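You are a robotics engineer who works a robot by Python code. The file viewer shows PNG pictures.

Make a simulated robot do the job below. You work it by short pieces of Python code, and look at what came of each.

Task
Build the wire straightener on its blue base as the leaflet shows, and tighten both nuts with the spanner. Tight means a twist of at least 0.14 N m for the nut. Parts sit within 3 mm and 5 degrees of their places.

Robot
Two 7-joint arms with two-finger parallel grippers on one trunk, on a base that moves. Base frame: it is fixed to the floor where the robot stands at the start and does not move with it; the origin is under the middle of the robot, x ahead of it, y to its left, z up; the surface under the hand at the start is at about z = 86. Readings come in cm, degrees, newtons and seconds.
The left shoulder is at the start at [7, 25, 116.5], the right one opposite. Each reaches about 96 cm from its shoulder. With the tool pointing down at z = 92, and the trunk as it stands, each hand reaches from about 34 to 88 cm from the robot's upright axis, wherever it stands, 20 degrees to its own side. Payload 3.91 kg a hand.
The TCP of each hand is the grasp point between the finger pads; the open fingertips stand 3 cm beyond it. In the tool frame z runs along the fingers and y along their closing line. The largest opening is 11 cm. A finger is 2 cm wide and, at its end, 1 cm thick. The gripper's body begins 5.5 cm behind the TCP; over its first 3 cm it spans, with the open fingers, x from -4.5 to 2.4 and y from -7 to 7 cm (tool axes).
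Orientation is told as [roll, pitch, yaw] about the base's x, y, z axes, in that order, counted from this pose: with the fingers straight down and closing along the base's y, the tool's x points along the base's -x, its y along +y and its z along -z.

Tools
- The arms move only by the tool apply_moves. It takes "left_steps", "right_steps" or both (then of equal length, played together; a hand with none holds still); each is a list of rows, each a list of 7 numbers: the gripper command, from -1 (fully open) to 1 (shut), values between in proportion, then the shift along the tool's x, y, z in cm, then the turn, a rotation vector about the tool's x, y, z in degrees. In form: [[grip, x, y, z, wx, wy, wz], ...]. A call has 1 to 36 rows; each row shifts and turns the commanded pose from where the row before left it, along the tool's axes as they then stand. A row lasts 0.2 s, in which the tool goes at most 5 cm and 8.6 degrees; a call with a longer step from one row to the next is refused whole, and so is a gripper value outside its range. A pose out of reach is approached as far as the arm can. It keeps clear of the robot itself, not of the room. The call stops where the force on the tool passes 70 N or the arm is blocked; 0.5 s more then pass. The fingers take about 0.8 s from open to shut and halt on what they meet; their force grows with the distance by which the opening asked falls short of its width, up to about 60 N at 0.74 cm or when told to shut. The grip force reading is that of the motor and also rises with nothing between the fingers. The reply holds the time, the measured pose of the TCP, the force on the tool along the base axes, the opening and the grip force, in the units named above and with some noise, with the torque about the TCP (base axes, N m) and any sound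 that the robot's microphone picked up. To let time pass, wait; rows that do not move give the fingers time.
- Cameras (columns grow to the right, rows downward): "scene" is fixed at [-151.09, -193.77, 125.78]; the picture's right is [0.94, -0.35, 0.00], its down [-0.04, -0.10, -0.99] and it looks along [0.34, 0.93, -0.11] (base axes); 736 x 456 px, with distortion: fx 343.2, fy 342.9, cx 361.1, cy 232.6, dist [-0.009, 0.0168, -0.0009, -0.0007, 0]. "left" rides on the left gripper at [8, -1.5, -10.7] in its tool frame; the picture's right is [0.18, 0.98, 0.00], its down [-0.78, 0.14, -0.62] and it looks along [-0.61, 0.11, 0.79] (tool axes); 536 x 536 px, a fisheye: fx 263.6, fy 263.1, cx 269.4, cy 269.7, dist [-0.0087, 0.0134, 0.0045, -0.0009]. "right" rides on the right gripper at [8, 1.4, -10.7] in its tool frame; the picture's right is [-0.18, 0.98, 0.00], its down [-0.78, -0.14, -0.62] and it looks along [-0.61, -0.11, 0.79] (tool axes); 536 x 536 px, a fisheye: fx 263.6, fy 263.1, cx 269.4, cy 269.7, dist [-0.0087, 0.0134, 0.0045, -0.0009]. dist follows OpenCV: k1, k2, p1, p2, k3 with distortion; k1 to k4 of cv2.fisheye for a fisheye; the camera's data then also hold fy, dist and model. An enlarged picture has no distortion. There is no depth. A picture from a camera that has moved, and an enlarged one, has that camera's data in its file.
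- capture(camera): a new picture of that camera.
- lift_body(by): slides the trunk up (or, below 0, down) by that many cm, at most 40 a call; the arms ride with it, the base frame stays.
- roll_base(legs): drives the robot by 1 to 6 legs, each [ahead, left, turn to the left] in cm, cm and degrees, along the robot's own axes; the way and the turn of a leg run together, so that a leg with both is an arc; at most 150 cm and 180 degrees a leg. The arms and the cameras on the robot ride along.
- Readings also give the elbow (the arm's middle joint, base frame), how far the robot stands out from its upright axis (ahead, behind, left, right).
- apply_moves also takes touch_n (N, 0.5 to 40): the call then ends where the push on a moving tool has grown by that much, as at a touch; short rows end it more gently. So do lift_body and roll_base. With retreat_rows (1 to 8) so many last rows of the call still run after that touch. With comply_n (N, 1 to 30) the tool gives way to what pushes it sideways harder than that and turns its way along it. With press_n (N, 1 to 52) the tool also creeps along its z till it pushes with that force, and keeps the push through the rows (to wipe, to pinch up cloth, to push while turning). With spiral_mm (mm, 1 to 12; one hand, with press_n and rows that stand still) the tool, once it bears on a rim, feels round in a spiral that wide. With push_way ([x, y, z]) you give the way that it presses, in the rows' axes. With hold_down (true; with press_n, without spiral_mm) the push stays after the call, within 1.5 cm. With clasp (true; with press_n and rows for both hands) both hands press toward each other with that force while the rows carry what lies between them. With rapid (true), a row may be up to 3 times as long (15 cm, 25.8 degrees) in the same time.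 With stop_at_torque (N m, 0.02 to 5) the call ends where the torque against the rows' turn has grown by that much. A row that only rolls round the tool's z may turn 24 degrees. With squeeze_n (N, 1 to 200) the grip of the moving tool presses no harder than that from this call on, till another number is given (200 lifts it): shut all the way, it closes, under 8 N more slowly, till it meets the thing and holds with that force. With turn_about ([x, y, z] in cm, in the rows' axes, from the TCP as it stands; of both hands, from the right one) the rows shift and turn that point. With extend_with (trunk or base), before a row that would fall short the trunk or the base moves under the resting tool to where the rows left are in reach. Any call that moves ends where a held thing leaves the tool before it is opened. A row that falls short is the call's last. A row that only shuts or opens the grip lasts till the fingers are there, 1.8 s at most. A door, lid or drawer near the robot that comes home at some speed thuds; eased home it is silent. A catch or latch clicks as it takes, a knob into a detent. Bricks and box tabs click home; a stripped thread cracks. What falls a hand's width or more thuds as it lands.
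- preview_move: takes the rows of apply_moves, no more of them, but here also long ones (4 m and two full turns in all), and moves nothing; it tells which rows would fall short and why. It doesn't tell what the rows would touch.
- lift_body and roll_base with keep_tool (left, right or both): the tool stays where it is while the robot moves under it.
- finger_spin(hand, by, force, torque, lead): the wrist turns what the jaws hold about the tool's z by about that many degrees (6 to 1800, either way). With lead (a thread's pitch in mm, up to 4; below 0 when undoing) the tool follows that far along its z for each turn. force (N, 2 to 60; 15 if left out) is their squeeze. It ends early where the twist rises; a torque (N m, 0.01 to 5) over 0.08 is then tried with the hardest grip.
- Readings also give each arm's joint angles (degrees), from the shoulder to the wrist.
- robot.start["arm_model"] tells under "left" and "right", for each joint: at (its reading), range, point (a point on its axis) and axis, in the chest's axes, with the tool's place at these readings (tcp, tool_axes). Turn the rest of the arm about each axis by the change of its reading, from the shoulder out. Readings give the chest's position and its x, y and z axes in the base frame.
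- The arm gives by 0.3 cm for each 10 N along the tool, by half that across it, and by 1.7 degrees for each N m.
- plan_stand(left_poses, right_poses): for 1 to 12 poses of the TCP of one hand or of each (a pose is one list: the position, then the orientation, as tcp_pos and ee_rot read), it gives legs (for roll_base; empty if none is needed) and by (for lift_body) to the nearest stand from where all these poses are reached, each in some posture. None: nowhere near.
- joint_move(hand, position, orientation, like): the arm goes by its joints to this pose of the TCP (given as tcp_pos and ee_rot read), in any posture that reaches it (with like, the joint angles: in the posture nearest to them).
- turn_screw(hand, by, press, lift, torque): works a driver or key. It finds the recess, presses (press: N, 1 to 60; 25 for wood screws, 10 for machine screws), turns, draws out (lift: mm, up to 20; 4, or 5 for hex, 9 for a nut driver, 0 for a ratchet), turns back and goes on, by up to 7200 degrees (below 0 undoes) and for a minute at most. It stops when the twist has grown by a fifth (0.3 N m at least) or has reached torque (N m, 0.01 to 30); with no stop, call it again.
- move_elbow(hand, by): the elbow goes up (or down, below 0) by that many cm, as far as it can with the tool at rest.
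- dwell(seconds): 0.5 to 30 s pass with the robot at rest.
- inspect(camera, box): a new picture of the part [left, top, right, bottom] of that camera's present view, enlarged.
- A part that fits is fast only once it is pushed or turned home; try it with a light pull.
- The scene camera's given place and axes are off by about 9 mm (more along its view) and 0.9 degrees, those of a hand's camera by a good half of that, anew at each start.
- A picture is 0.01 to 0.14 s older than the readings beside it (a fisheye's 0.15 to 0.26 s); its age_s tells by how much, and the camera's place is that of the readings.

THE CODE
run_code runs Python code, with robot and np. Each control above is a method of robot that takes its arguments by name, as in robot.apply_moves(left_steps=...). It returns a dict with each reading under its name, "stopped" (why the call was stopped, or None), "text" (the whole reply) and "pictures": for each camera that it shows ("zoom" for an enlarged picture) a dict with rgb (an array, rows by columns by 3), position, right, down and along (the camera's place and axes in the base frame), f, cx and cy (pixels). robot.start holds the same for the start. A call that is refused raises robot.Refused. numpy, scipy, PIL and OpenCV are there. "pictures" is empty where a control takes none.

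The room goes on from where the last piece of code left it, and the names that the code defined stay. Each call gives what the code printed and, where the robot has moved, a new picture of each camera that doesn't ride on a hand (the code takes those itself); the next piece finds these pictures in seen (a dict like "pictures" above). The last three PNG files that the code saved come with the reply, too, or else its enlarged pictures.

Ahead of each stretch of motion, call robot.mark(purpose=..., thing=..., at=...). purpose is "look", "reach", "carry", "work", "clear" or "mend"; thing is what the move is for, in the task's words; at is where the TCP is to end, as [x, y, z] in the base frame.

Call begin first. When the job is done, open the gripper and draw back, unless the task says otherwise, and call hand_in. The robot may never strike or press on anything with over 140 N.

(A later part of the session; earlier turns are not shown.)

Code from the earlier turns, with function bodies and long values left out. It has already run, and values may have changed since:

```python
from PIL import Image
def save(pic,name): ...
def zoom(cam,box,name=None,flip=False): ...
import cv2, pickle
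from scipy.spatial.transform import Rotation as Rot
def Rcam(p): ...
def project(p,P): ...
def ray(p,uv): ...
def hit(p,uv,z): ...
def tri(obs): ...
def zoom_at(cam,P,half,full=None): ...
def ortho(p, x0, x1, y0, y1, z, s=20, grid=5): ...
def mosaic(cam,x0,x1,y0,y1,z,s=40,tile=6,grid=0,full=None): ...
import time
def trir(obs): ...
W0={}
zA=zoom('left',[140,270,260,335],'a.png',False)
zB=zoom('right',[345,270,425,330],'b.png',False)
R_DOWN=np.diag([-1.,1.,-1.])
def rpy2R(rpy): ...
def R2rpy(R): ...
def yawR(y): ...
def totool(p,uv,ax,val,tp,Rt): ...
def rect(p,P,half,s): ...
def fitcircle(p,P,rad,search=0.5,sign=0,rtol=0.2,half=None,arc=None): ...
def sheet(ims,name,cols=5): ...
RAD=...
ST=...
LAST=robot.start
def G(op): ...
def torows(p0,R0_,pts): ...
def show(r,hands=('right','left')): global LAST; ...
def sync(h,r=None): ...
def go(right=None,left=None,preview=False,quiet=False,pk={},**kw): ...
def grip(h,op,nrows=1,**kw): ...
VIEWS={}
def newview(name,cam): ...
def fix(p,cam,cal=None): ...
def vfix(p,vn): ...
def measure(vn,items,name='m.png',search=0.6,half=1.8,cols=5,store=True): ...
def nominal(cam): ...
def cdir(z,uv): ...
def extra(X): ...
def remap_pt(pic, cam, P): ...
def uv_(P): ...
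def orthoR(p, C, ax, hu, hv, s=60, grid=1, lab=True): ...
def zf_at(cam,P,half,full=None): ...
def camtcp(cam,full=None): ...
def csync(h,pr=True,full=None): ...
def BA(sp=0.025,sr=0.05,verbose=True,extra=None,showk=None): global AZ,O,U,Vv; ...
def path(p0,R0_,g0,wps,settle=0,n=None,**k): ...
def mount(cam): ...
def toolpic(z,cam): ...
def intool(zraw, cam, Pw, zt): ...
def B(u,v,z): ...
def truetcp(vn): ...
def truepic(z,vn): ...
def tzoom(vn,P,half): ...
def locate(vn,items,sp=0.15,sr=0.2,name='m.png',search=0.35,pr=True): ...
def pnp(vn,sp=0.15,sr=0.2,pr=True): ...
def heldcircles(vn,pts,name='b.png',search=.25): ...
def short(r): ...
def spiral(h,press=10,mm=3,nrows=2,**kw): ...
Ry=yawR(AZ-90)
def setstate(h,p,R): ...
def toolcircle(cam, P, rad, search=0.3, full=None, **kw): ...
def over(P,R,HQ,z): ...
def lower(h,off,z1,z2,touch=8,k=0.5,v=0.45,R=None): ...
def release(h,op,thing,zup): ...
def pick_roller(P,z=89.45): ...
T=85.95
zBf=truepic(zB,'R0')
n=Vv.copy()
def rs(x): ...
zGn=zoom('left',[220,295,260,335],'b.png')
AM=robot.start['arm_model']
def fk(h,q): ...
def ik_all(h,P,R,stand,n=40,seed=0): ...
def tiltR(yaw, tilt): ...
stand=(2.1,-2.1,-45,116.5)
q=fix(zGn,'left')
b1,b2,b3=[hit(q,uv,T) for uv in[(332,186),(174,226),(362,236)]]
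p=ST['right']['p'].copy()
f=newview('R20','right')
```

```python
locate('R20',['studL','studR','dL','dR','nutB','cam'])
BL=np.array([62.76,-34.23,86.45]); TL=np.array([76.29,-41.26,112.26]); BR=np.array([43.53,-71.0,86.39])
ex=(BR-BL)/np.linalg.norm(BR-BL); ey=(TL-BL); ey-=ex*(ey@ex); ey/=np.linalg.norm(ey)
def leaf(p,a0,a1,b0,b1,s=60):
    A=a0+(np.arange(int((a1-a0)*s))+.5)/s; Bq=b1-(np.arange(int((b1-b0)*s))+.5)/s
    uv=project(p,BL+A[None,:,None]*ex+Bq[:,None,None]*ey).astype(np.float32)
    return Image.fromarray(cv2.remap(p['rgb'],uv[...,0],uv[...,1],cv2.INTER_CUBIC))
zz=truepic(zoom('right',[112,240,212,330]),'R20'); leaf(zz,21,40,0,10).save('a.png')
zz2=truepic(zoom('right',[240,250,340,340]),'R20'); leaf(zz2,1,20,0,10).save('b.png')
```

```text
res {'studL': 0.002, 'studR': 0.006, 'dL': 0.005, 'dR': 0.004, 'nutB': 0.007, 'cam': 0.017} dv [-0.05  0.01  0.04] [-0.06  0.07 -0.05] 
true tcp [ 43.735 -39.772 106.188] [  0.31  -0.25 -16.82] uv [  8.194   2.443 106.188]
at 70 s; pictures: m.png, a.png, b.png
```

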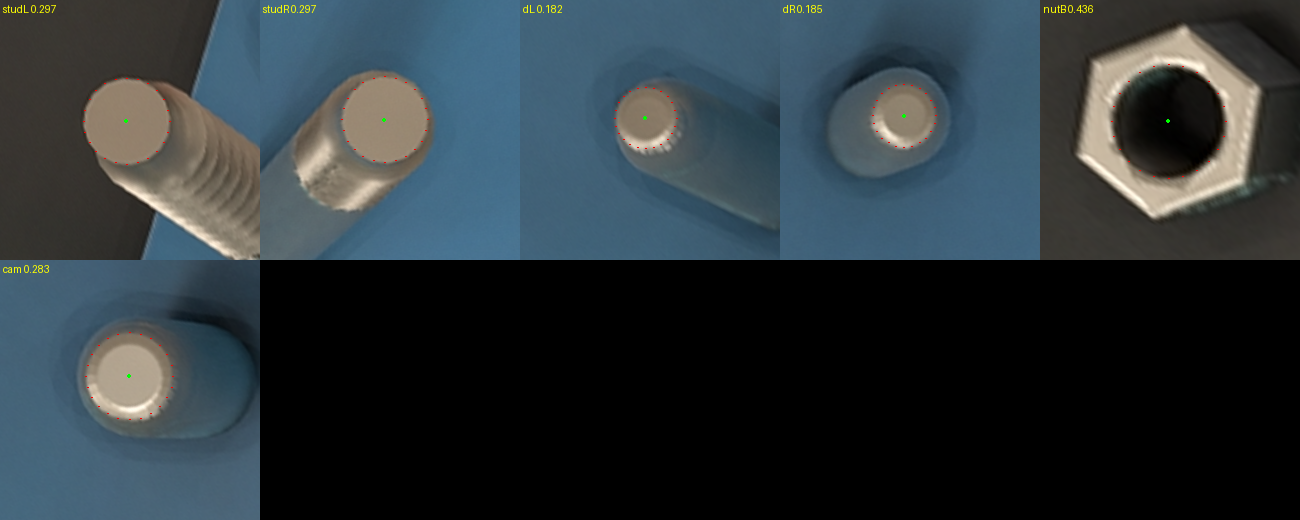

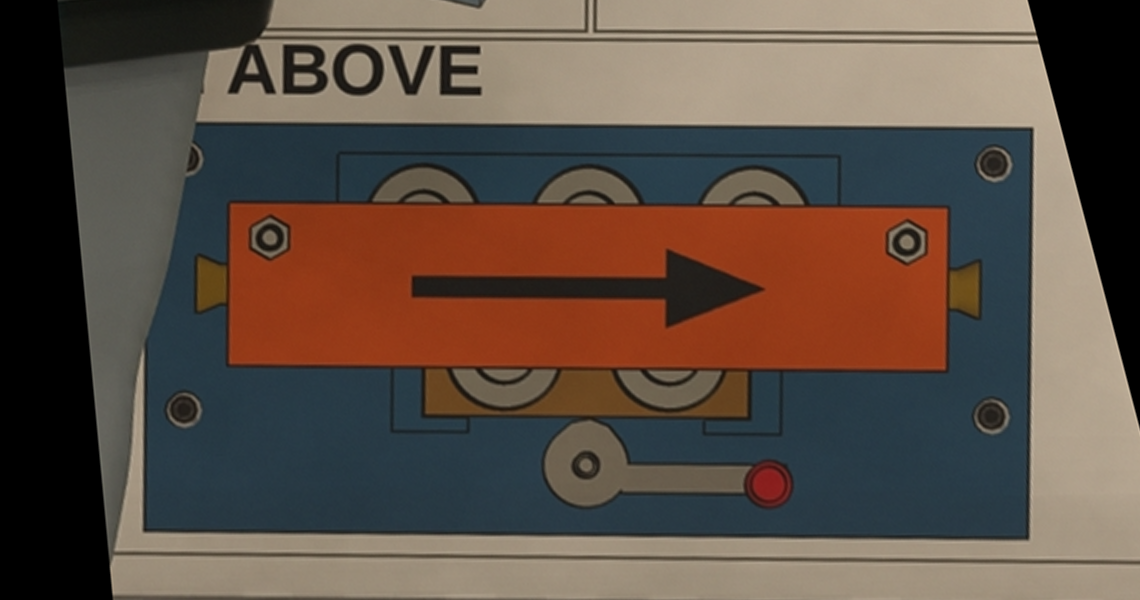

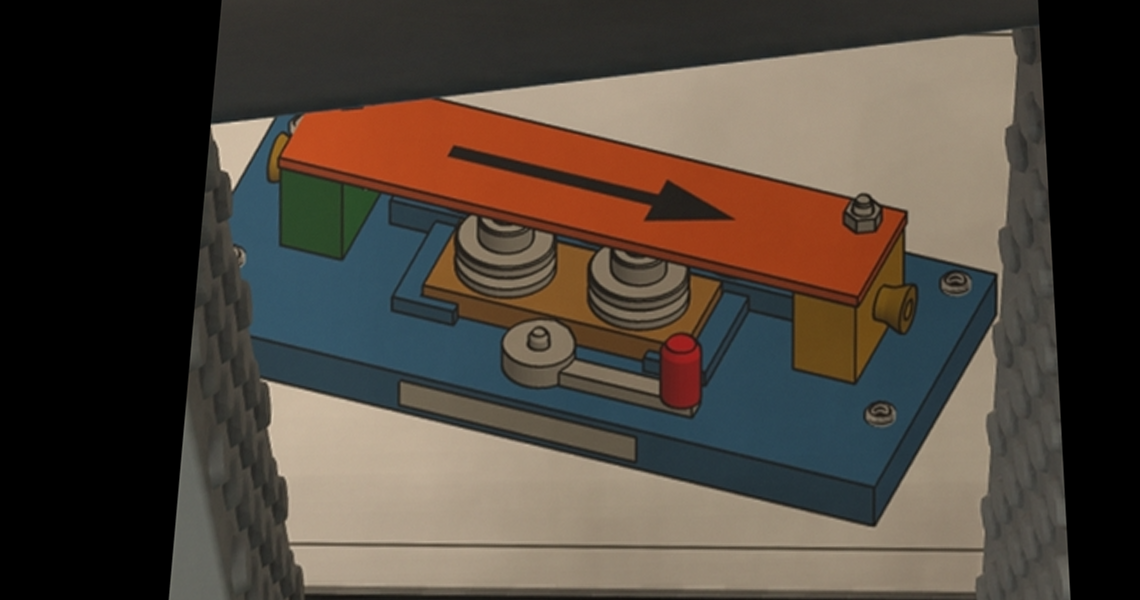

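```python
robot.mark(purpose='reach',thing='fourth roller',at=[87.5,-14.4,90.0])
r=robot.roll_base(legs=[[3,0,-45]]); sync('left',r); sync('right',r); show(r); print(r['robot x, y, heading'],r['chest position'],r['stands out'])
```

```text
stopped: None t 72.9
right pos [3.81, -60.13, 106.31] rot [0.4, -0.3, -63.5] F [0.5, -0.6, 0.0] T [-0.03, 0.01, 0.02] open 4.55 gf 0.1 
   q [67.7, 76.8, -50.5, 123.7, 95.5, -107.0, 62.7] elbow [-31.75, -57.33, 113.79] cmd [  3.81 -60.13 106.31] [  0.4  -0.3 -63.5]
left pos [33.42, -40.71, 120.28] rot [0.1, 0.1, -46.8] F [-0.8, -0.2, -0.6] T [0.03, -0.01, 0.0] open 11.02 gf 0.0 
   q [102.1, 9.5, -70.5, 92.0, -76.5, 110.6, -92.9] elbow [55.7, -14.09, 125.99] cmd [ 33.42 -40.71 120.28] [  0.1   0.1 -46.8]
[2.29, -1.03, -46.6] [2.97, -1.5, 117.05] [54.8, 29.0, 36.7, 71.7]
at 73 s; pictures: scene
```

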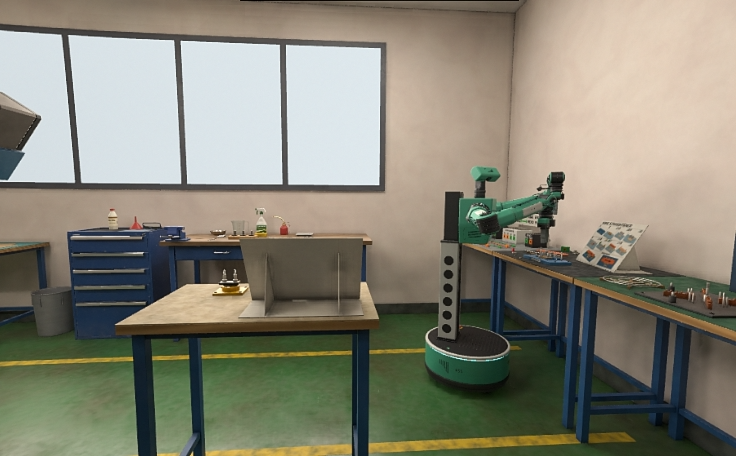

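```python
r=robot.dwell(seconds=0.5); LAST=r
f=newview('L1','left'); save(f,'a.png')
p,R=locate('L1',['studL','studR','dL','dR','nutB','fp1','fp2'],search=0.7,sp=0.5,sr=0.5)
print(r['left_tcp_pos'],r['left_ee_rot'])
```

```text
res {'studL': 0.009, 'studR': 0.008, 'dL': 0.004, 'dR': 0.005, 'nutB': 0.003, 'fp1': 0.009, 'fp2': 0.013} dv [-0.02 -0.13 -0.01] [ 0.17 -0.04  0.13] 
true tcp [ 33.373 -40.883 120.181] [  0.26   0.28 -46.63] uv [ 12.261  -7.153 120.181]
[33.4, -40.72, 120.28] [0.1, 0.1, -46.8]
at 73 s; pictures: scene, a.png, m.png
```

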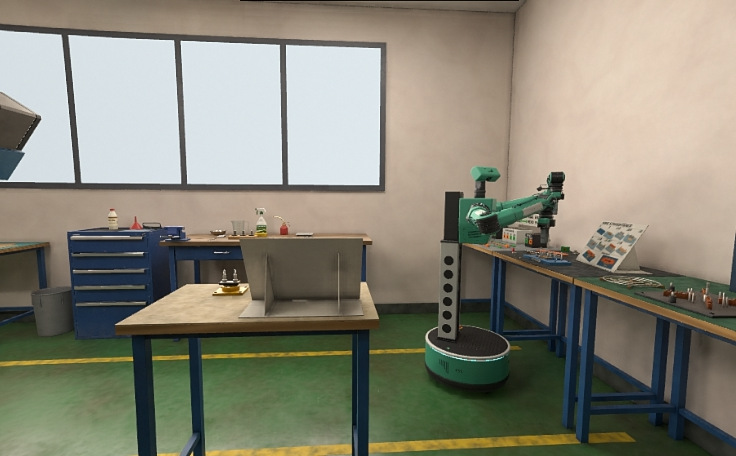

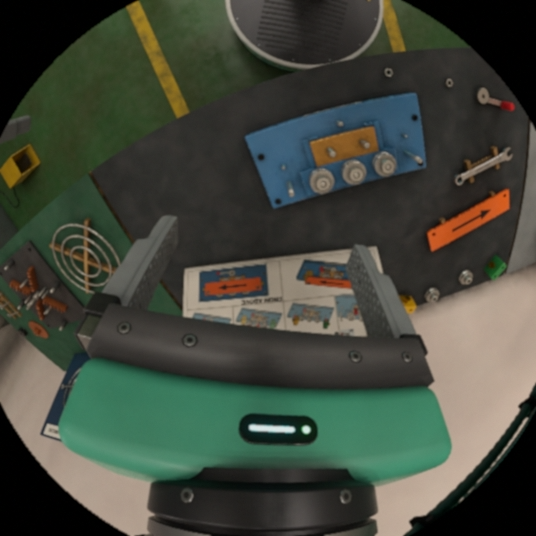

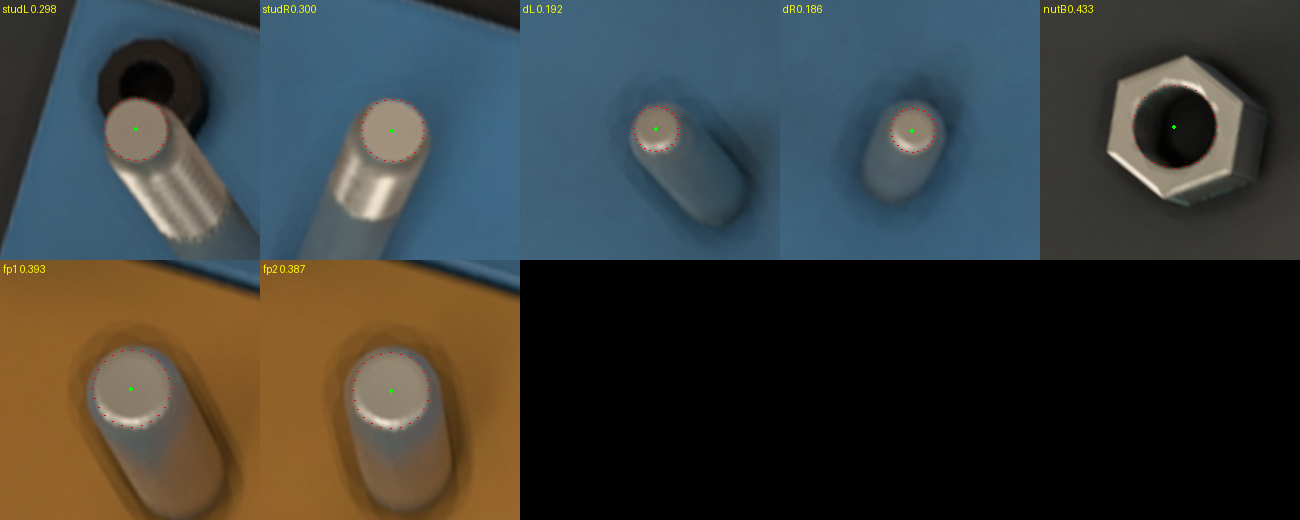

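```python
measure('L1',['r4','r5','nutA','lever hole','cover hole'],search=0.6)
for k in('r4',):
    zf=fix(zA,'left'); Q,r_,I=fitcircle(zf,W0[k],.535,.5); d=Rcam(zf)@(Q-zf['position']); VIEWS['L0']['obs'][k]=d/np.linalg.norm(d); print(Q,r_); I.save('b.png')
zSW=zoom('scene',[520,160,590,215],'a.png')
```

```text
r4 [ 88.429 -14.731  88.4  ] d [-0.02 -0.1 ] r 0.532
r5 [ 87.583 -25.952  88.4  ] d [-0.04 -0.13] r 0.528
nutA [39.907 -5.811 86.43 ] d [ 0.03 -0.07] r 0.431
lever hole [45.034  0.709 86.86 ] d [ 0.04 -0.06] r 0.439
cover hole [68.83   0.448 87.41 ] d [ 0.02 -0.07] r 0.459
[ 88.44035115 -14.68003052  88.4       ] 0.5136556473241721
at 73 s; pictures: m.png, b.png, a.png
```

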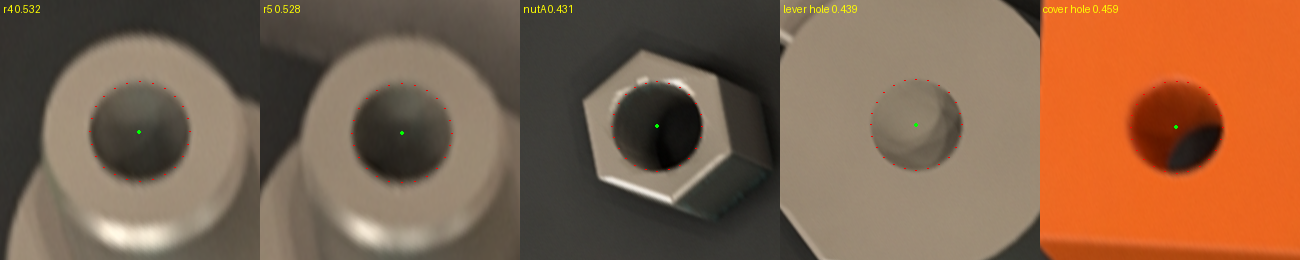

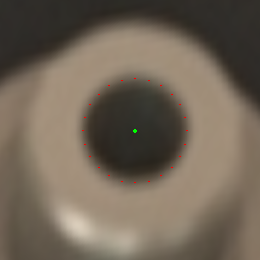

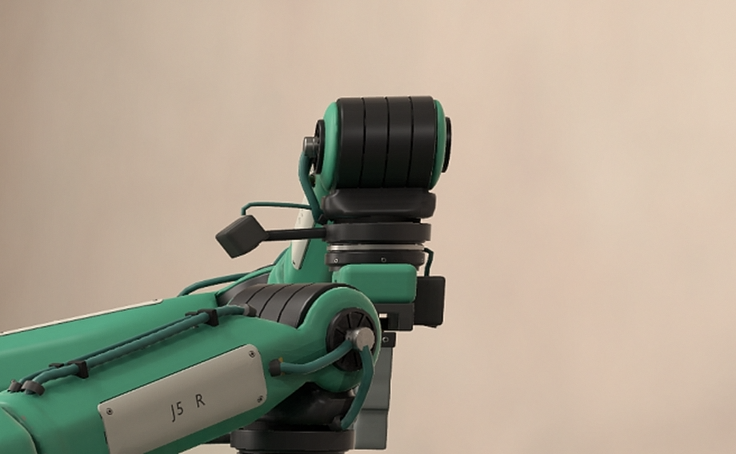

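```python
VIEWS['R7']['obs'].pop('studR',None); VIEWS['R9']['obs'].pop('cam',None)
for v in('R7','R8','R9','R12','R13','R16','R19'): VIEWS[v]['keep']=VIEWS[v]['obs']; VIEWS[v]['obs']={}
def extra(X):
    o=[]
    for g in [('studL','studR'),('p1','p2','p3','fp1','fp2'),('r1','r2','r3','r4','r5'),('sp1','sp2'),('nutA','nutB'),('dL','dR')]:
        g=[k for k in g if k in X]
        for k in g[1:]: o.append((X[k][2]-X[g[0]][2])/0.03)
    return np.array(o)
for k in('fp1','fp2'): VIEWS['R11']['obs'].pop(k,None)
t0=time.time(); BA(); print(time.time()-t0)
Rt=tiltR(-17,10)
def grasp_tcp(P,R,ztip,ahead=0.0):
    h=-R[:,0]*[1,1,0]; h/=np.linalg.norm(h)
    return np.array([P[0],P[1],ztip])+ahead*h-3*R[:,2]
g4=grasp_tcp(W0['r4'],Rt,T+0.5,0.15); hv=g4+[0,0,5]-1.0*n
wp=[([60,-21,112],tiltR(-28,5),G(7)),(hv+[0,0,5]-3*n,Rt,G(6)),(hv,Rt,G(6))]
go(left=wp,preview=True)
go(left=wp+[(g4,Rt),(g4+[0,0,8]-3*n,Rt),([45,-26,103],Rt),([40.3,-27.4,93],Rt)],preview=True)
```

```text
right shift tool [ 0.433 -0.721  0.146] +- [0.03 0.05 0.13] rot [-0.25 -0.32 -0.68] +- [0.13 0.1  0.08]
left shift tool [0.573 0.064 0.167] +- [0.04 0.06 0.12] rot [-0.27  0.04  0.08] +- [0.16 0.14 0.1 ]
finger [0.971 2.997 0.029] cost 16.9 n 102 AZ 73.16 worst [('right', 'fing', 0.027), ('left', 'fing', 0.027), ('left', 'fing', 0.026), ('L0', 'dR', 0.026), ('R0', 'cover hole', 0.024)]
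{'R18': ([0.1, -0.01, -0.0], [0.04, -0.06, -0.03]), 'R20': ([-0.04, -0.01, -0.0], [-0.05, 0.08, -0.02]), 'L1': ([-0.0, 0.02, 0.01], [-0.01, 0.02, 0.04])}
{'studL': [46.91, -20.89, 93.45], 'studR': [40.64, -41.58, 93.45], 'p1': [45.93, -26.02, 91.6], 'p2': [44.3, -31.39, 91.6], 'p3': [42.68, -36.76, 91.59], 'dL': [43.84, -19.95, 89.14], 'dR': [37.57, -40.65, 89.13], 'cam': [36.38, -28.99, 89.46], 'r1': [40.77, -53.92, 88.33], 'r2': [37.52, -68.2, 88.33], 'r3': [27.25, -47.46, 88.34], 'sp1': [30.2, -57.23, 89.51], 'sp2': [25.01, -59.38, 89.51], 'nutA': [39.88, -5.76, 86.37], 'nutB': [33.41, -16.31, 86.38], 'lever hole': [45.0, 0.76, 86.81], 'cover hole': [68.82, 0.51, 87.37], 'r4': [88.5, -14.64, 88.34], 'sq1': [24.55, -62.2, 89.54], 'sq2': [19.47, -64.58, 89.53]}
2.25431752204895
20 rows; every row is in reach
36 rows; every row is in reach
at 73 s; pictures: scene
```

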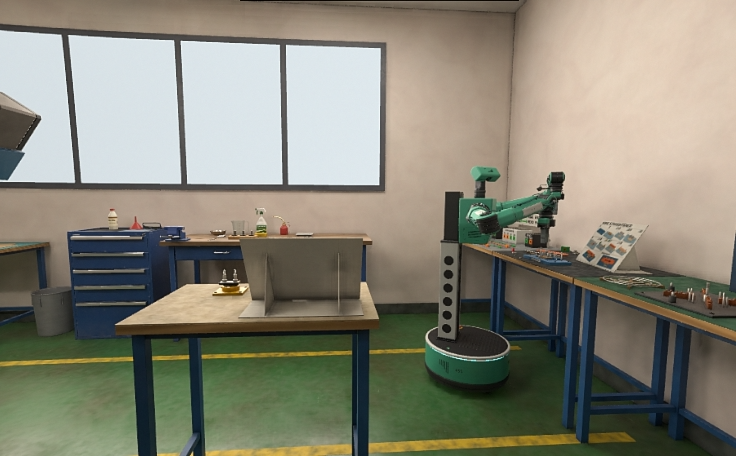

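```python
T=85.87
robot.mark(purpose='reach',thing='fourth roller',at=[float(x) for x in g4])
go(left=wp,pk=dict(v=4.2,blend=6,ease=3,settle=2))
f=newview('L2','left'); save(f,'a.png')
W0['gh1']=np.array([89.6,-3.48,89.8]); W0['gh2']=np.array([91.15,-6.23,89.8]); W0['yh1']=np.array([84.8,-33.3,89.8]); W0['yh2']=np.array([82.6,-35.7,89.8])
for k in('gh1','gh2','yh1','yh2'): RAD[k]=.43
m=measure('L2',['r4','r5','gh1','gh2','yh1','yh2'],search=0.5,store=False)
```

```text
stopped: None t 78.6
left pos [87.14, -14.03, 94.31] rot [0.0, -10.0, -16.7] F [0.6, 0.4, -0.2] T [0.04, 0.04, 0.04] open 6.0 gf 0.1 
   q [90.2, 61.3, -96.2, 77.2, -96.0, 76.8, -133.0] elbow [64.74, 18.91, 117.33] cmd [ 87.19 -14.24  94.4 ] [  0. -10. -17.]
r4 [ 88.522 -14.648  88.335] d [ 0.02 -0.  ] r 0.546
r5 [ 87.637 -25.972  88.4  ] d [ 0.02 -0.15] r 0.542
gh1 [89.66  -3.341 89.8  ] d [0.06 0.14] r 0.452
gh2 [91.313 -6.126 89.8  ] d [0.16 0.1 ] r 0.350
yh1 [ 84.876 -33.291  89.8  ] d [0.08 0.01] r 0.346
yh2 [ 82.702 -35.668  89.8  ] d [0.1  0.03] r 0.443
at 79 s; pictures: scene, a.png, m.png
```

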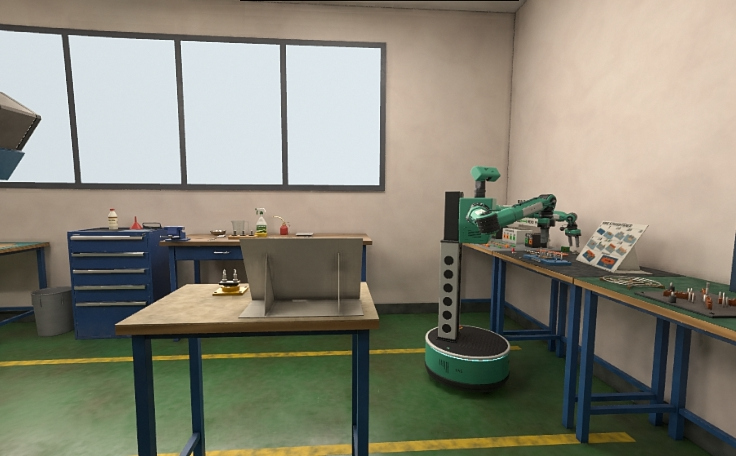

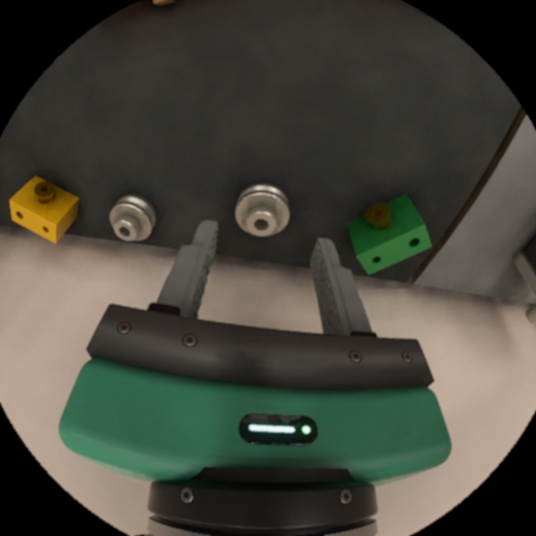

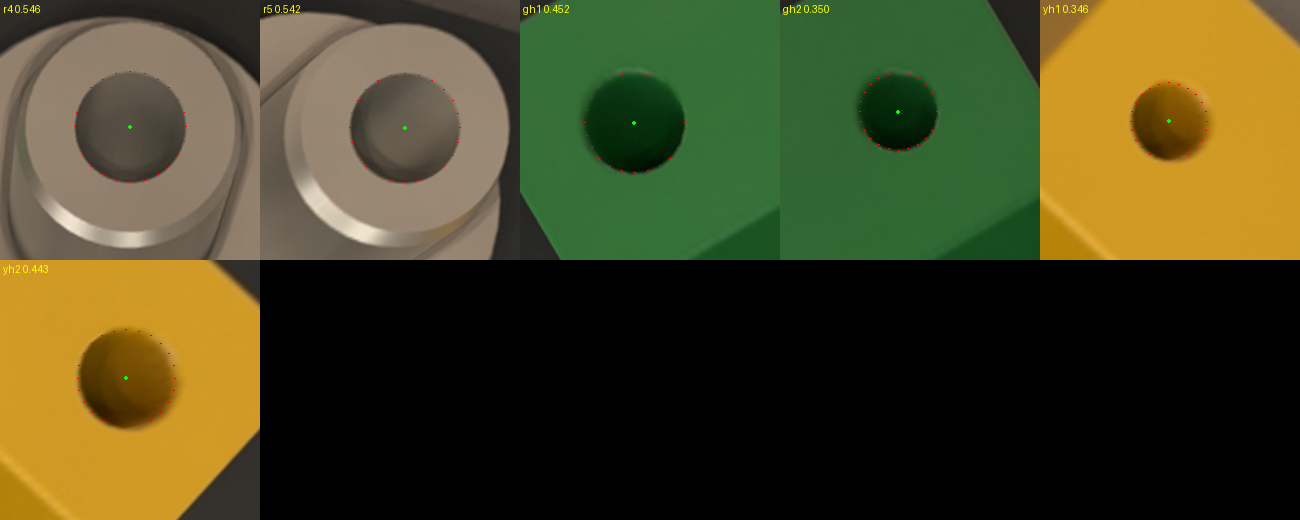

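```python
for k in('r5','gh1','gh2','yh1','yh2'): W0[k]=m[k].copy()
RAD['gh2']=RAD['yh1']=.35; RAD['gh1']=RAD['yh2']=.45
measure('L2',['r4','r5','gh1','gh2','yh1','yh2'],search=0.2); VIEWS['L2']['w']=3
def posed(z,cam,p,R):
    o,Rw=mount(cam); Rc=R@Rw; q=dict(z); q.update(position=p+R@o,right=Rc[:,0],down=Rc[:,1],along=Rc[:,2]); return q
def readpose(h): return np.array(LAST[h+'_tcp_pos']),rpy2R(LAST[h+'_ee_rot'])
def seecircle(cam,P,rad,search=.4,pose=None,full=None,**kw):
    # world-level circle near P, seen from the given tool pose (default: the readings)
    p,R=pose or readpose(cam); full=full or robot.capture(camera=cam)['pictures'][cam]
    z=posed(zoom_at(cam,P,rad+search+.8,posed(full,cam,p,R)),cam,p,R)
    Q,r_,I=fitcircle(z,P,rad,search,**kw); return Q,r_,I,R.T@(Q-p)
def pick_far(k,g,R):
    go(left=[(g+[0,0,2.5],R,G(5.6)),(g,R,G(5.6))],pk=dict(v=2.0,blend=1.5,settle=1))
    Q,r_,I,Qt=seecircle('left',W0[k],.535,.5); print(Q.round(3),r_,Qt.round(3)); I.save('b.png')
    if not(abs(Qt[1])<0.6 and abs(r_-.535)<.03): return None
    grip('left',None,squeeze_n=35)
    p,Rr=readpose('left'); P=p+Rr@[Qt[0],0,Qt[2]]; P[2]=88.38
    Q,r_,I,Qt=seecircle('left',P,.535,.3); print(Q.round(3),r_,Qt.round(3)); I.save('b.png')
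    return Qt if abs(LAST['left_opening']-3.95)<.2 else None
HQ=pick_far('r4',g4,Rt); save(robot.capture(camera='left')['pictures']['left'],'a.png')
```

```text
r4 [ 88.522 -14.647  88.335] d [ 0.03 -0.  ] r 0.546
r5 [ 87.637 -25.972  88.4  ] d [ 0. -0.] r 0.541
gh1 [89.663 -3.344 89.8  ] d [ 0. -0.] r 0.451
gh2 [91.313 -6.126 89.8  ] d [ 0. -0.] r 0.350
yh1 [ 84.879 -33.289  89.8  ] d [0. 0.] r 0.345
yh2 [ 82.703 -35.667  89.8  ] d [0. 0.] r 0.444
stopped: None t 80.1
left pos [87.78, -14.27, 89.34] rot [0.1, -9.9, -16.7] F [-0.2, 0.2, -0.8] T [0.05, 0.01, 0.0] open 5.61 gf 0.0 
   q [85.7, 59.3, -96.7, 73.6, -96.6, 72.1, -133.9] elbow [65.19, 17.71, 115.26] cmd [ 88.14 -14.53  89.4 ] [  0. -10. -17.]
[ 88.337 -14.624  88.335] 0.5384782088562527 [-0.453 -0.181  1.099]
stopped: None t 81.0
left pos [87.76, -14.27, 89.36] rot [0.1, -9.9, -16.9] F [0.4, -0.6, -0.2] T [-0.02, -0.03, 0.0] open 3.94 gf 35.1 
   q [85.7, 59.3, -96.7, 73.6, -96.5, 72.2, -134.0] elbow [65.19, 17.71, 115.26] cmd [ 88.14 -14.53  89.4 ] [  0. -10. -17.]
[ 88.343 -14.446  88.38 ] 0.5365655501332675 [-4.31e-01 -1.00e-03  1.07e+00]
at 81 s; pictures: scene, m.png, b.png, a.png
```

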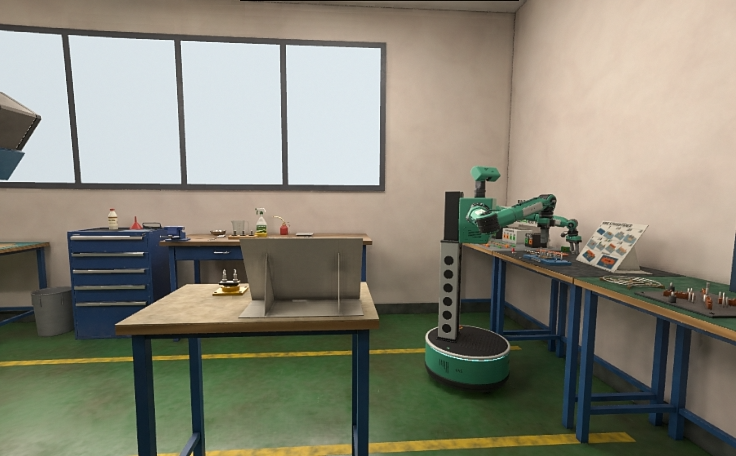

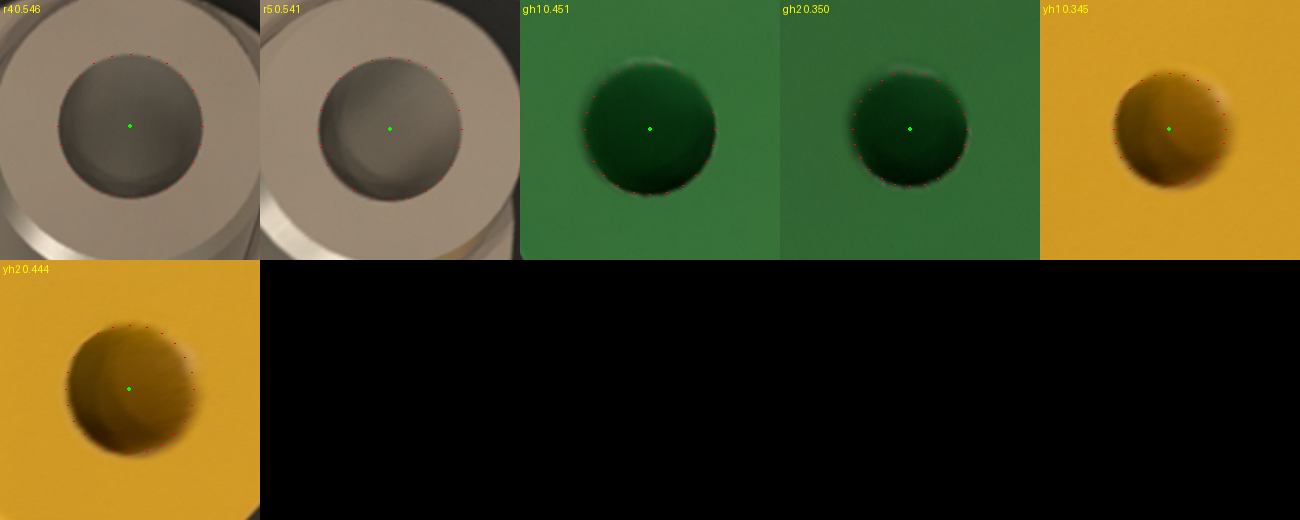

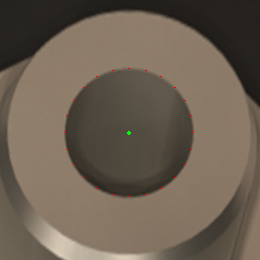

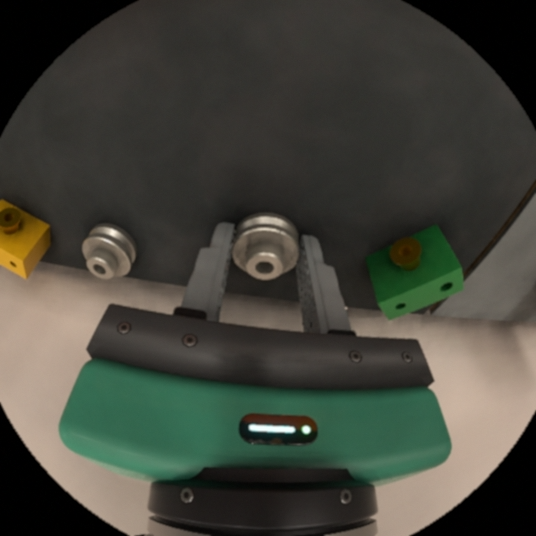

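```python
def carry_far(pin,thing,vn,via):
    t=W0[pin]+[0,0,3.2]-Rt@HQ; p=ST['left']['p'].copy()
    robot.mark(purpose='carry',thing=thing,at=[float(t[0]),float(t[1]),float(t[2]-3.2)])
    go(left=[(p+[0,0,7]-2*n,Rt)]+via+[(t+[0,0,6.5],Rt),(t,Rt)],pk=dict(v=4.0,blend=3.5,ease=3,settle=2))
    f=newview(vn,'left'); save(f,'a.png')
    p,R=locate(vn,['studL','studR','dL','dR','nutB'])
    Q,r_,I,Qt=seecircle('left',p+R@HQ,.535,.3,(p,R),f); I.save('b.png'); print(Qt.round(3),r_)
    off=Q-W0[pin]; print('bore offset',off.round(3),'read-cmd',(LAST['left_tcp_pos']-ST['left']['p']).round(3)); return off
off=carry_far('fp1','fourth roller','L3',[([62,-20,102],Rt)])
ims=[]
for k in('fp2',):
    z=tzoom('L3',W0[k],1.5); Qk,rk,I=fitcircle(z,W0[k],.376,.25,rtol=.05); ims.append((k,I)); print(k,uv_(Qk).round(3),uv_(W0[k]).round(3),rk)
sheet(ims,'m.png')
```

```text
stopped: None t 86.1
left pos [40.3, -27.42, 95.86] rot [0.1, -9.9, -16.9] F [0.3, -0.2, -1.3] T [0.0, 0.0, 0.04] open 3.93 gf 34.3 
   q [92.6, 32.2, -95.9, 125.9, -99.2, 90.6, -56.3] elbow [63.86, -0.97, 117.81] cmd [ 40.31 -27.35  95.81] [  0. -10. -17.]
res {'studL': 0.002, 'studR': 0.006, 'dL': 0.003, 'dR': 0.005, 'nutB': 0.001} dv [ 0.08 -0.07 -0.17] [-0.04  0.04 -0.02] 
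true tcp [ 40.175 -27.419  95.743] [  0.06  -9.85 -16.92] uv [-2.608 -4.553 95.743]
[-0.432 -0.004  1.07 ] 0.5348788651470563
bore offset [-0.133 -0.072  3.132] read-cmd [-0.006 -0.072  0.051]
fp2 [ 2.839 -3.888 91.63 ] [ 2.888 -3.828 91.63 ] 0.3787568211021127
at 86 s; pictures: scene, a.png, b.png, m.png
```

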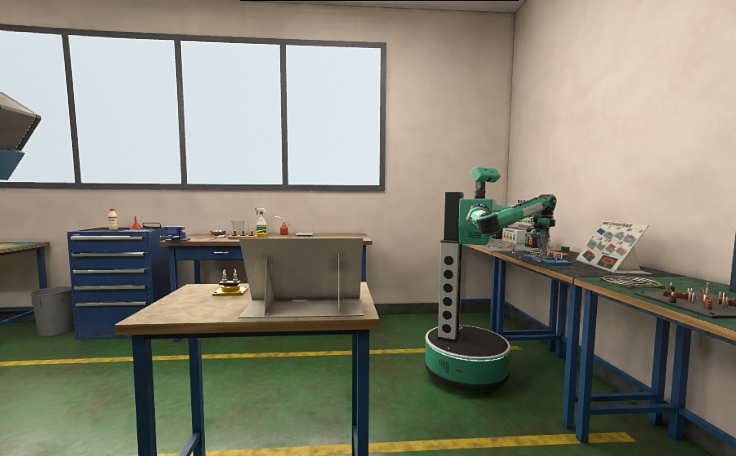

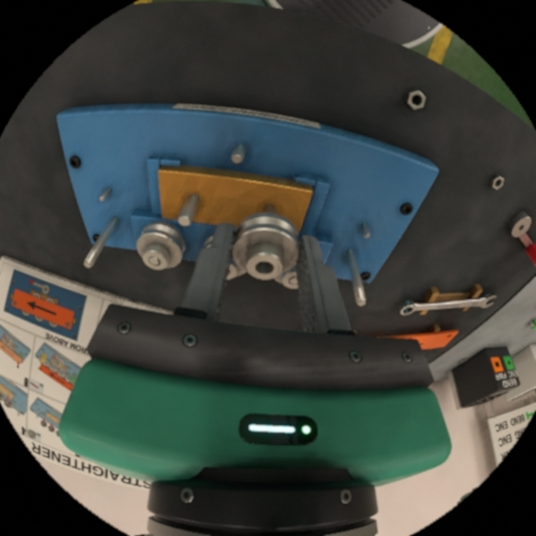

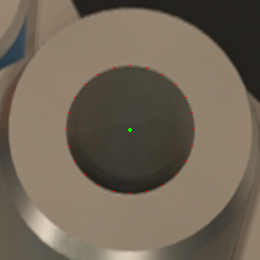

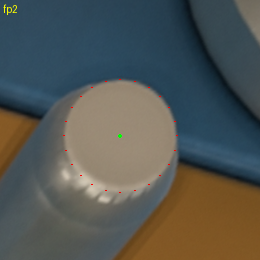

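```python
W0['fp1']=B(-2.73,-3.86,91.6); W0['fp2']=B(2.87,-3.85,91.6)
off=np.array([-0.114,-0.096,0])
r=lower('left',off,95.3,92.4,touch=14,k=0.7)
f=newview('L4','left'); save(f,'a.png')
p,R=locate('L4',['studL','studR','dL','dR']); VIEWS['L4']['w']=8
Q,r_,I,Qt=seecircle('left',p+R@HQ,.535,.3,(p,R),f); I.save('b.png'); print(Qt.round(3),r_,(Q-W0['fp1']).round(3))
```

```text
stopped: None t 88.0
left pos [40.24, -27.3, 92.59] rot [0.1, -10.0, -16.9] F [1.3, 0.4, 2.2] T [0.0, 0.03, 0.02] open 3.93 gf 34.4 
   q [89.6, 32.3, -98.3, 125.5, -103.7, 88.8, -56.0] elbow [63.59, -1.0, 116.04] cmd [ 40.42 -27.3   92.4 ] [  0. -10. -17.]
res {'studL': 0.157, 'studR': 0.019, 'dL': 0.084, 'dR': 0.014} dv [-0.02 -0.05  0.06] [ 0.31 -0.03  0.06] 
true tcp [ 40.289 -27.284  92.664] [  0.47  -9.93 -16.89] uv [-2.771 -4.483 92.664]
[-0.43  -0.004  1.07 ] 0.5351984958379837 [-0.002  0.047  0.084]
at 88 s; pictures: scene, a.png, m.png, b.png
```

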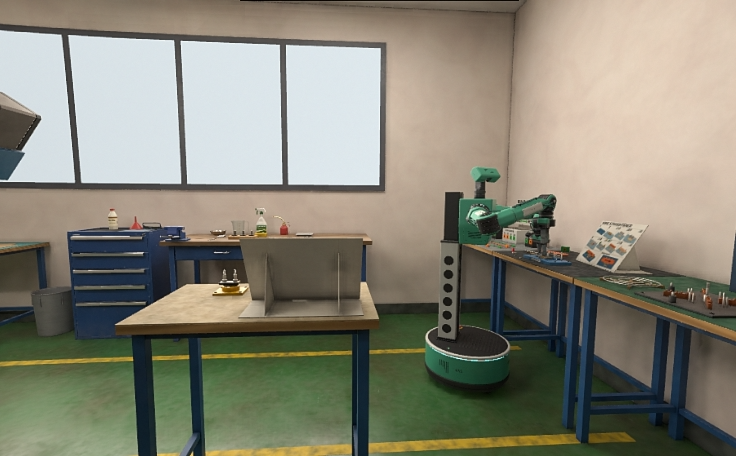

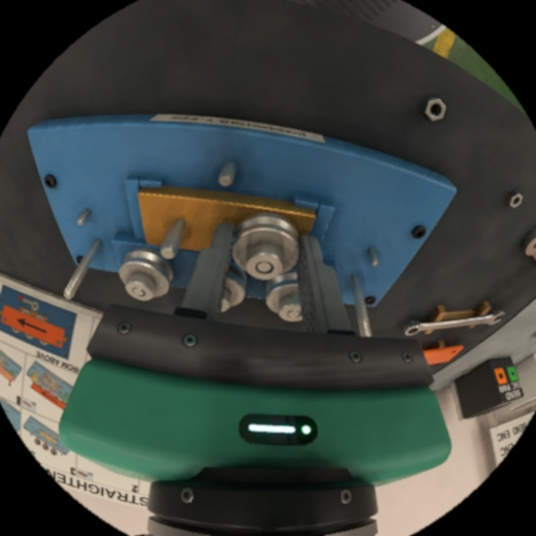

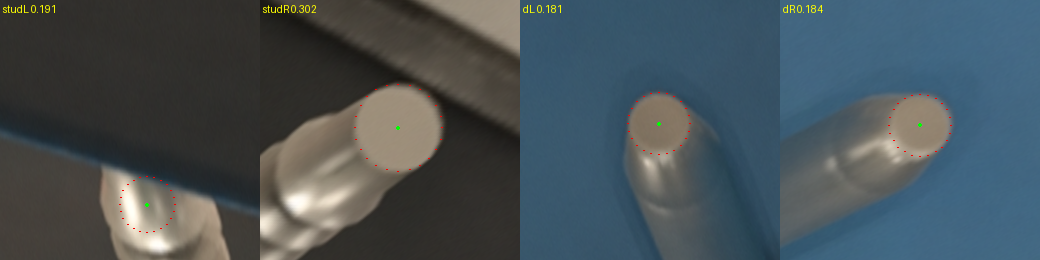

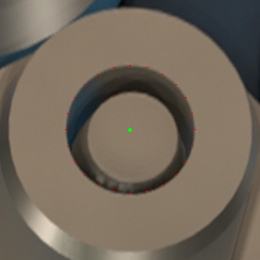

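```python
VIEWS['L4']['obs']={}
release('left',4.5,'fourth roller',99)
p=ST['left']['p'].copy(); Rt4=Rt; Rt=tiltR(-17,13)
g5=grasp_tcp(W0['r5'],Rt,T+0.55,0.25); hv=g5+[0,0,4.5]-1.0*n
wp=[(p+[0,0,8],Rt4,G(4.5)),([62,-22,102],Rt,G(6)),(hv+[0,0,4]-3*n,Rt,G(6)),(hv,Rt,G(6))]
go(left=wp+[(g5,Rt)],preview=True)
robot.mark(purpose='reach',thing='fifth roller',at=[float(x) for x in g5])
go(left=wp,pk=dict(v=4.2,blend=3.5,ease=3,settle=2))
f=newview('L5','left'); save(f,'a.png'); VIEWS['L5']['w']=3
m=measure('L5',['r5','gh1','gh2','yh1','yh2'],search=0.4)
```

```text
stopped: None t 89.0
left pos [40.2, -27.34, 92.62] rot [0.2, -9.9, -16.9] F [-0.1, 1.0, 0.3] T [-0.03, 0.0, -0.05] open 4.51 gf 0.1 
   q [89.6, 32.2, -98.3, 125.4, -103.5, 88.9, -56.1] elbow [63.59, -1.0, 116.04] cmd [ 40.42 -27.3   92.4 ] [  0. -10. -17.]
18 rows; every row is in reach
stopped: None t 92.9
left pos [86.17, -25.42, 93.89] rot [-0.2, -13.1, -16.6] F [0.4, -0.9, -0.4] T [0.0, 0.01, 0.0] open 5.94 gf 0.1 
   q [88.4, 47.5, -93.5, 67.9, -99.6, 76.8, -127.9] elbow [65.7, 9.55, 115.66] cmd [ 86.27 -25.56  93.84] [ -0. -13. -17.]
r5 [ 87.625 -25.85   88.4  ] d [-0.01  0.12] r 0.538
gh1 [89.588 -3.445 89.8  ] d [-0.07 -0.1 ] r 0.439
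gh2 [91.232 -6.194 89.8  ] d [-0.08 -0.07] r 0.339
yh1 [ 84.87  -33.133  89.8  ] d [-0.01  0.16] r 0.347
yh2 [ 82.718 -35.482  89.8  ] d [0.02 0.19] r 0.445
at 93 s; pictures: scene, a.png, m.png
```

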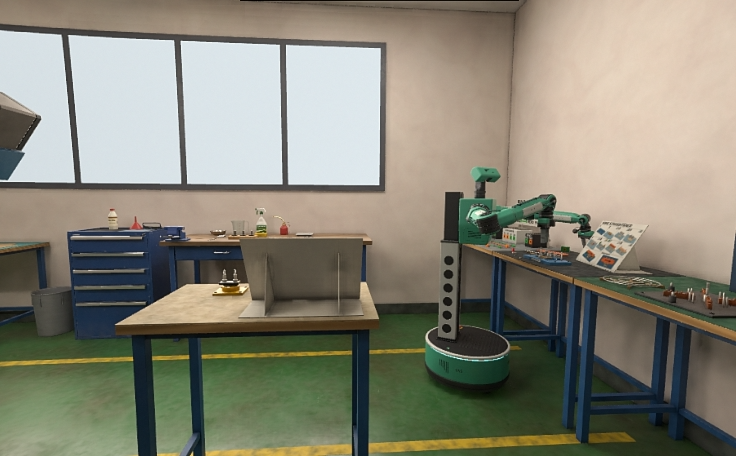

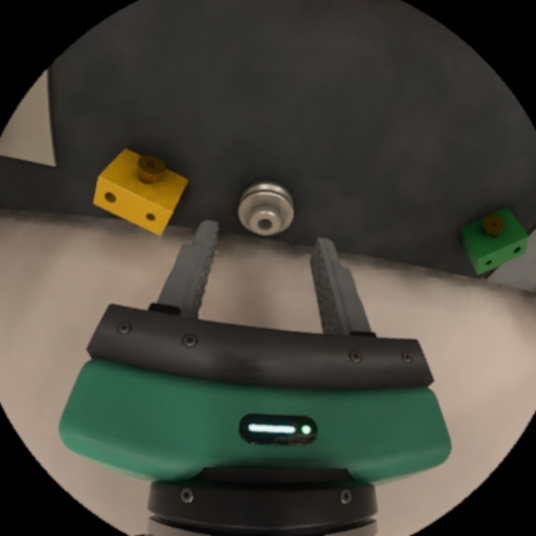

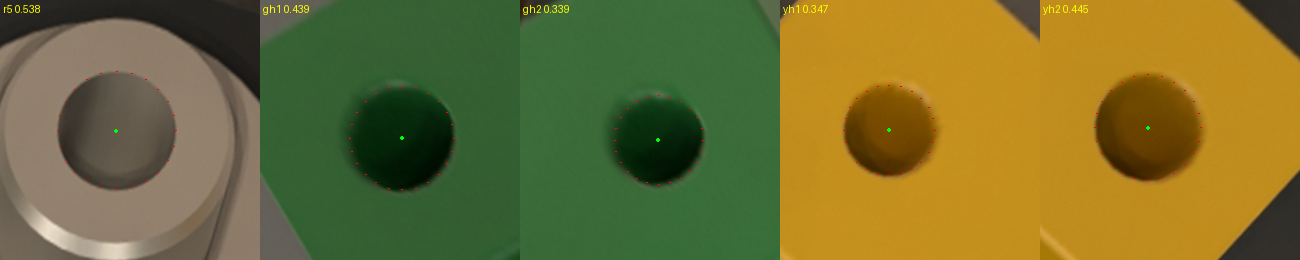

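```python
BA(showk=['r5','gh1','gh2','yh1','yh2','studL','studR'])
yc=(W0['yh1']+W0['yh2'])/2; z=tzoom('L5',yc-[0,0,1],4); orthoR(z,yc,W0['yh2']-W0['yh1'],4,4,90,0.5).save('c.png')
HQ=pick_far('r5',g5,Rt)
if HQ is not None:
    off=carry_far('fp2','fifth roller','L6',[([62,-24,102],Rt)])
    Image.open('c.png').save('d.png')
```

```text
right shift tool [ 0.46  -0.725  0.091] +- [0.03 0.05 0.12] rot [-0.22 -0.29 -0.69] +- [0.12 0.09 0.07]
left shift tool [0.578 0.05  0.139] +- [0.04 0.05 0.11] rot [-0.23  0.07  0.09] +- [0.14 0.12 0.09]
finger [0.974 3.    0.045] cost 19.2 n 119 AZ 73.17 worst [('left', 'fing', 0.033), ('right', 'fing', 0.03), ('L0', 'dR', 0.027), ('left', 'fing', 0.026), ('right', 'fing', 0.025)]
{'L2': ([0.0, 0.0, -0.05], [0.03, 0.03, 0.02]), 'L3': ([0.06, -0.05, -0.11], [-0.06, 0.02, -0.02]), 'L5': ([-0.01, -0.01, -0.01], [0.01, 0.02, -0.04])}
{'r5': [87.55, -25.86, 88.44], 'gh1': [89.68, -3.29, 89.71], 'gh2': [91.31, -6.09, 89.73], 'yh1': [84.81, -33.13, 89.83], 'yh2': [82.64, -35.44, 89.86], 'studL': [46.86, -20.87, 93.54], 'studR': [40.6, -41.56, 93.53]}
stopped: None t 94.4
left pos [87.36, -25.68, 89.48] rot [-0.1, -13.0, -16.5] F [0.1, -0.5, -0.4] T [0.0, 0.0, -0.02] open 5.63 gf 0.0 
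   q [85.6, 45.4, -95.5, 63.3, -99.0, 72.0, -129.6] elbow [65.54, 8.03, 114.24] cmd [ 87.23 -25.85  89.34] [ -0. -13. -17.]
[ 87.663 -25.951  88.437] 0.5401744829627593 [-0.124 -0.171  1.099]
stopped: None t 95.5
left pos [87.35, -25.67, 89.49] rot [0.0, -13.0, -16.5] F [-0.3, 1.4, -0.2] T [-0.03, -0.02, -0.03] open 3.92 gf 35.0 
   q [85.6, 45.3, -95.5, 63.2, -99.0, 72.2, -129.6] elbow [65.51, 8.12, 113.81] cmd [ 87.23 -25.85  89.34] [ -0. -13. -17.]
[ 87.792 -25.795  88.38 ] 0.5439829621222254 [-0.198  0.006  1.185]
stopped: None t 99.7
left pos [38.72, -32.69, 96.0] rot [0.1, -13.0, -16.6] F [0.0, -0.7, -1.3] T [-0.02, 0.04, 0.01] open 3.92 gf 35.1 
   q [93.1, 24.1, -96.0, 118.3, -100.6, 91.8, -55.5] elbow [61.84, -6.26, 118.24] cmd [ 38.82 -32.74  95.91] [ -0. -13. -17.]
res {'studL': 0.003, 'studR': 0.006, 'dL': 0.005, 'dR': 0.004, 'nutB': 0.002} dv [ 0.01  0.05 -0.06] [-0.04  0.05  0.04] 
true tcp [ 38.771 -32.676  95.914] [  0.04 -12.85 -16.68] uv [ 2.836 -4.328 95.914]
[-0.198  0.007  1.185] 0.5437724153707076
bore offset [-0.05   0.066  3.203] read-cmd [-0.099  0.048  0.09 ]
at 100 s; pictures: scene, m.png, b.png, d.png
```

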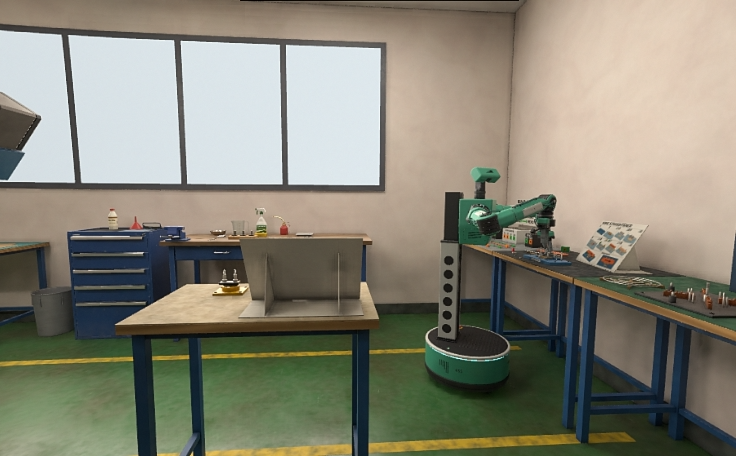

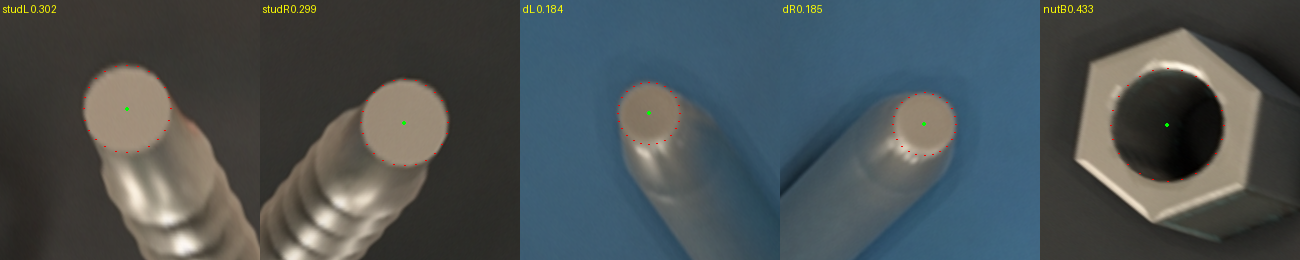

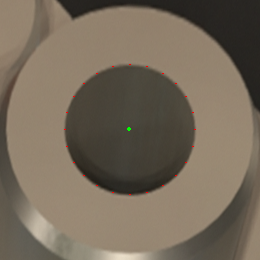

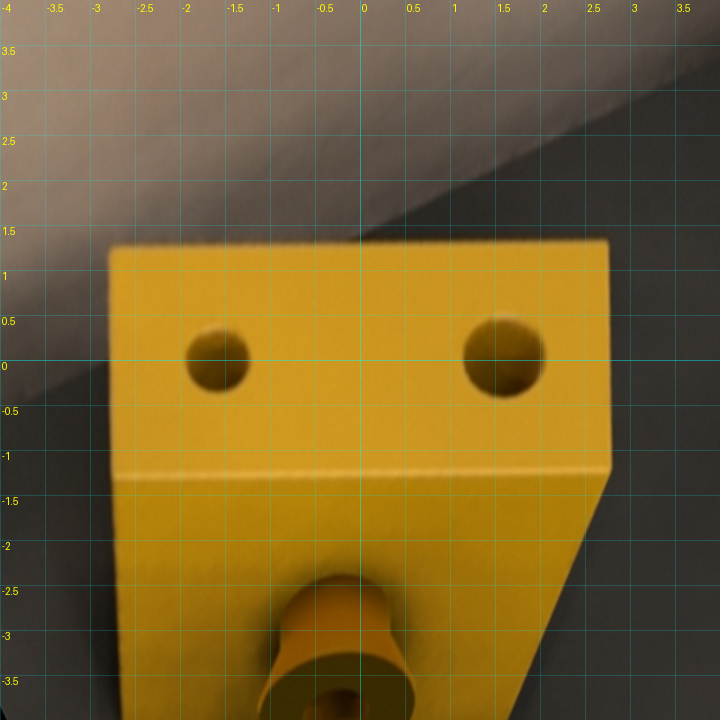

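```python
W0['fp1']=B(-2.73,-3.86,91.68); W0['fp2']=B(2.87,-3.85,91.68)
o_,_=mount('left'); HQ=o_+(HQ-o_)/1.014
p,R=truetcp('L6'); off=p+R@HQ-W0['fp2']; print(HQ,off)
r=lower('left',off,95.3,ST['left']['p'][2]-off[2]-0.3,touch=14,k=0.7)
f=newview('L7','left'); save(f,'a.png')
p,R=locate('L7',['studR','dL','dR','nutB']); VIEWS['L7']['w']=8
Q,r_,I,Qt=seecircle('left',p+R@HQ,.535,.3,(p,R),f); I.save('b.png'); print(Qt.round(3),r_,(Q-W0['fp2']).round(3))
```

```text
[-0.07722132 -0.01323672  1.02201298] [-0.16122217  0.0722238   3.2550394 ]
stopped: None t 101.6
left pos [38.91, -32.72, 92.56] rot [0.0, -13.1, -16.5] F [2.9, 0.3, 2.2] T [0.03, -0.03, 0.01] open 3.92 gf 34.6 
   q [90.3, 23.8, -98.5, 117.8, -104.6, 89.8, -55.1] elbow [62.01, -6.69, 116.43] cmd [ 38.91 -32.78  92.35] [ -0. -13. -17.]
res {'studR': 0.006, 'dL': 0.006, 'dR': 0.004, 'nutB': 0.005} dv [-0.08  0.11  0.02] [-0.    0.09  0.01] 
true tcp [ 38.829 -32.685  92.793] [  0.04 -12.96 -16.72] uv [ 2.827 -4.27  92.793]
[-0.076 -0.013  1.022] 0.5372581424134623 [-0.103  0.064  0.135]
at 102 s; pictures: scene, a.png, m.png, b.png
```

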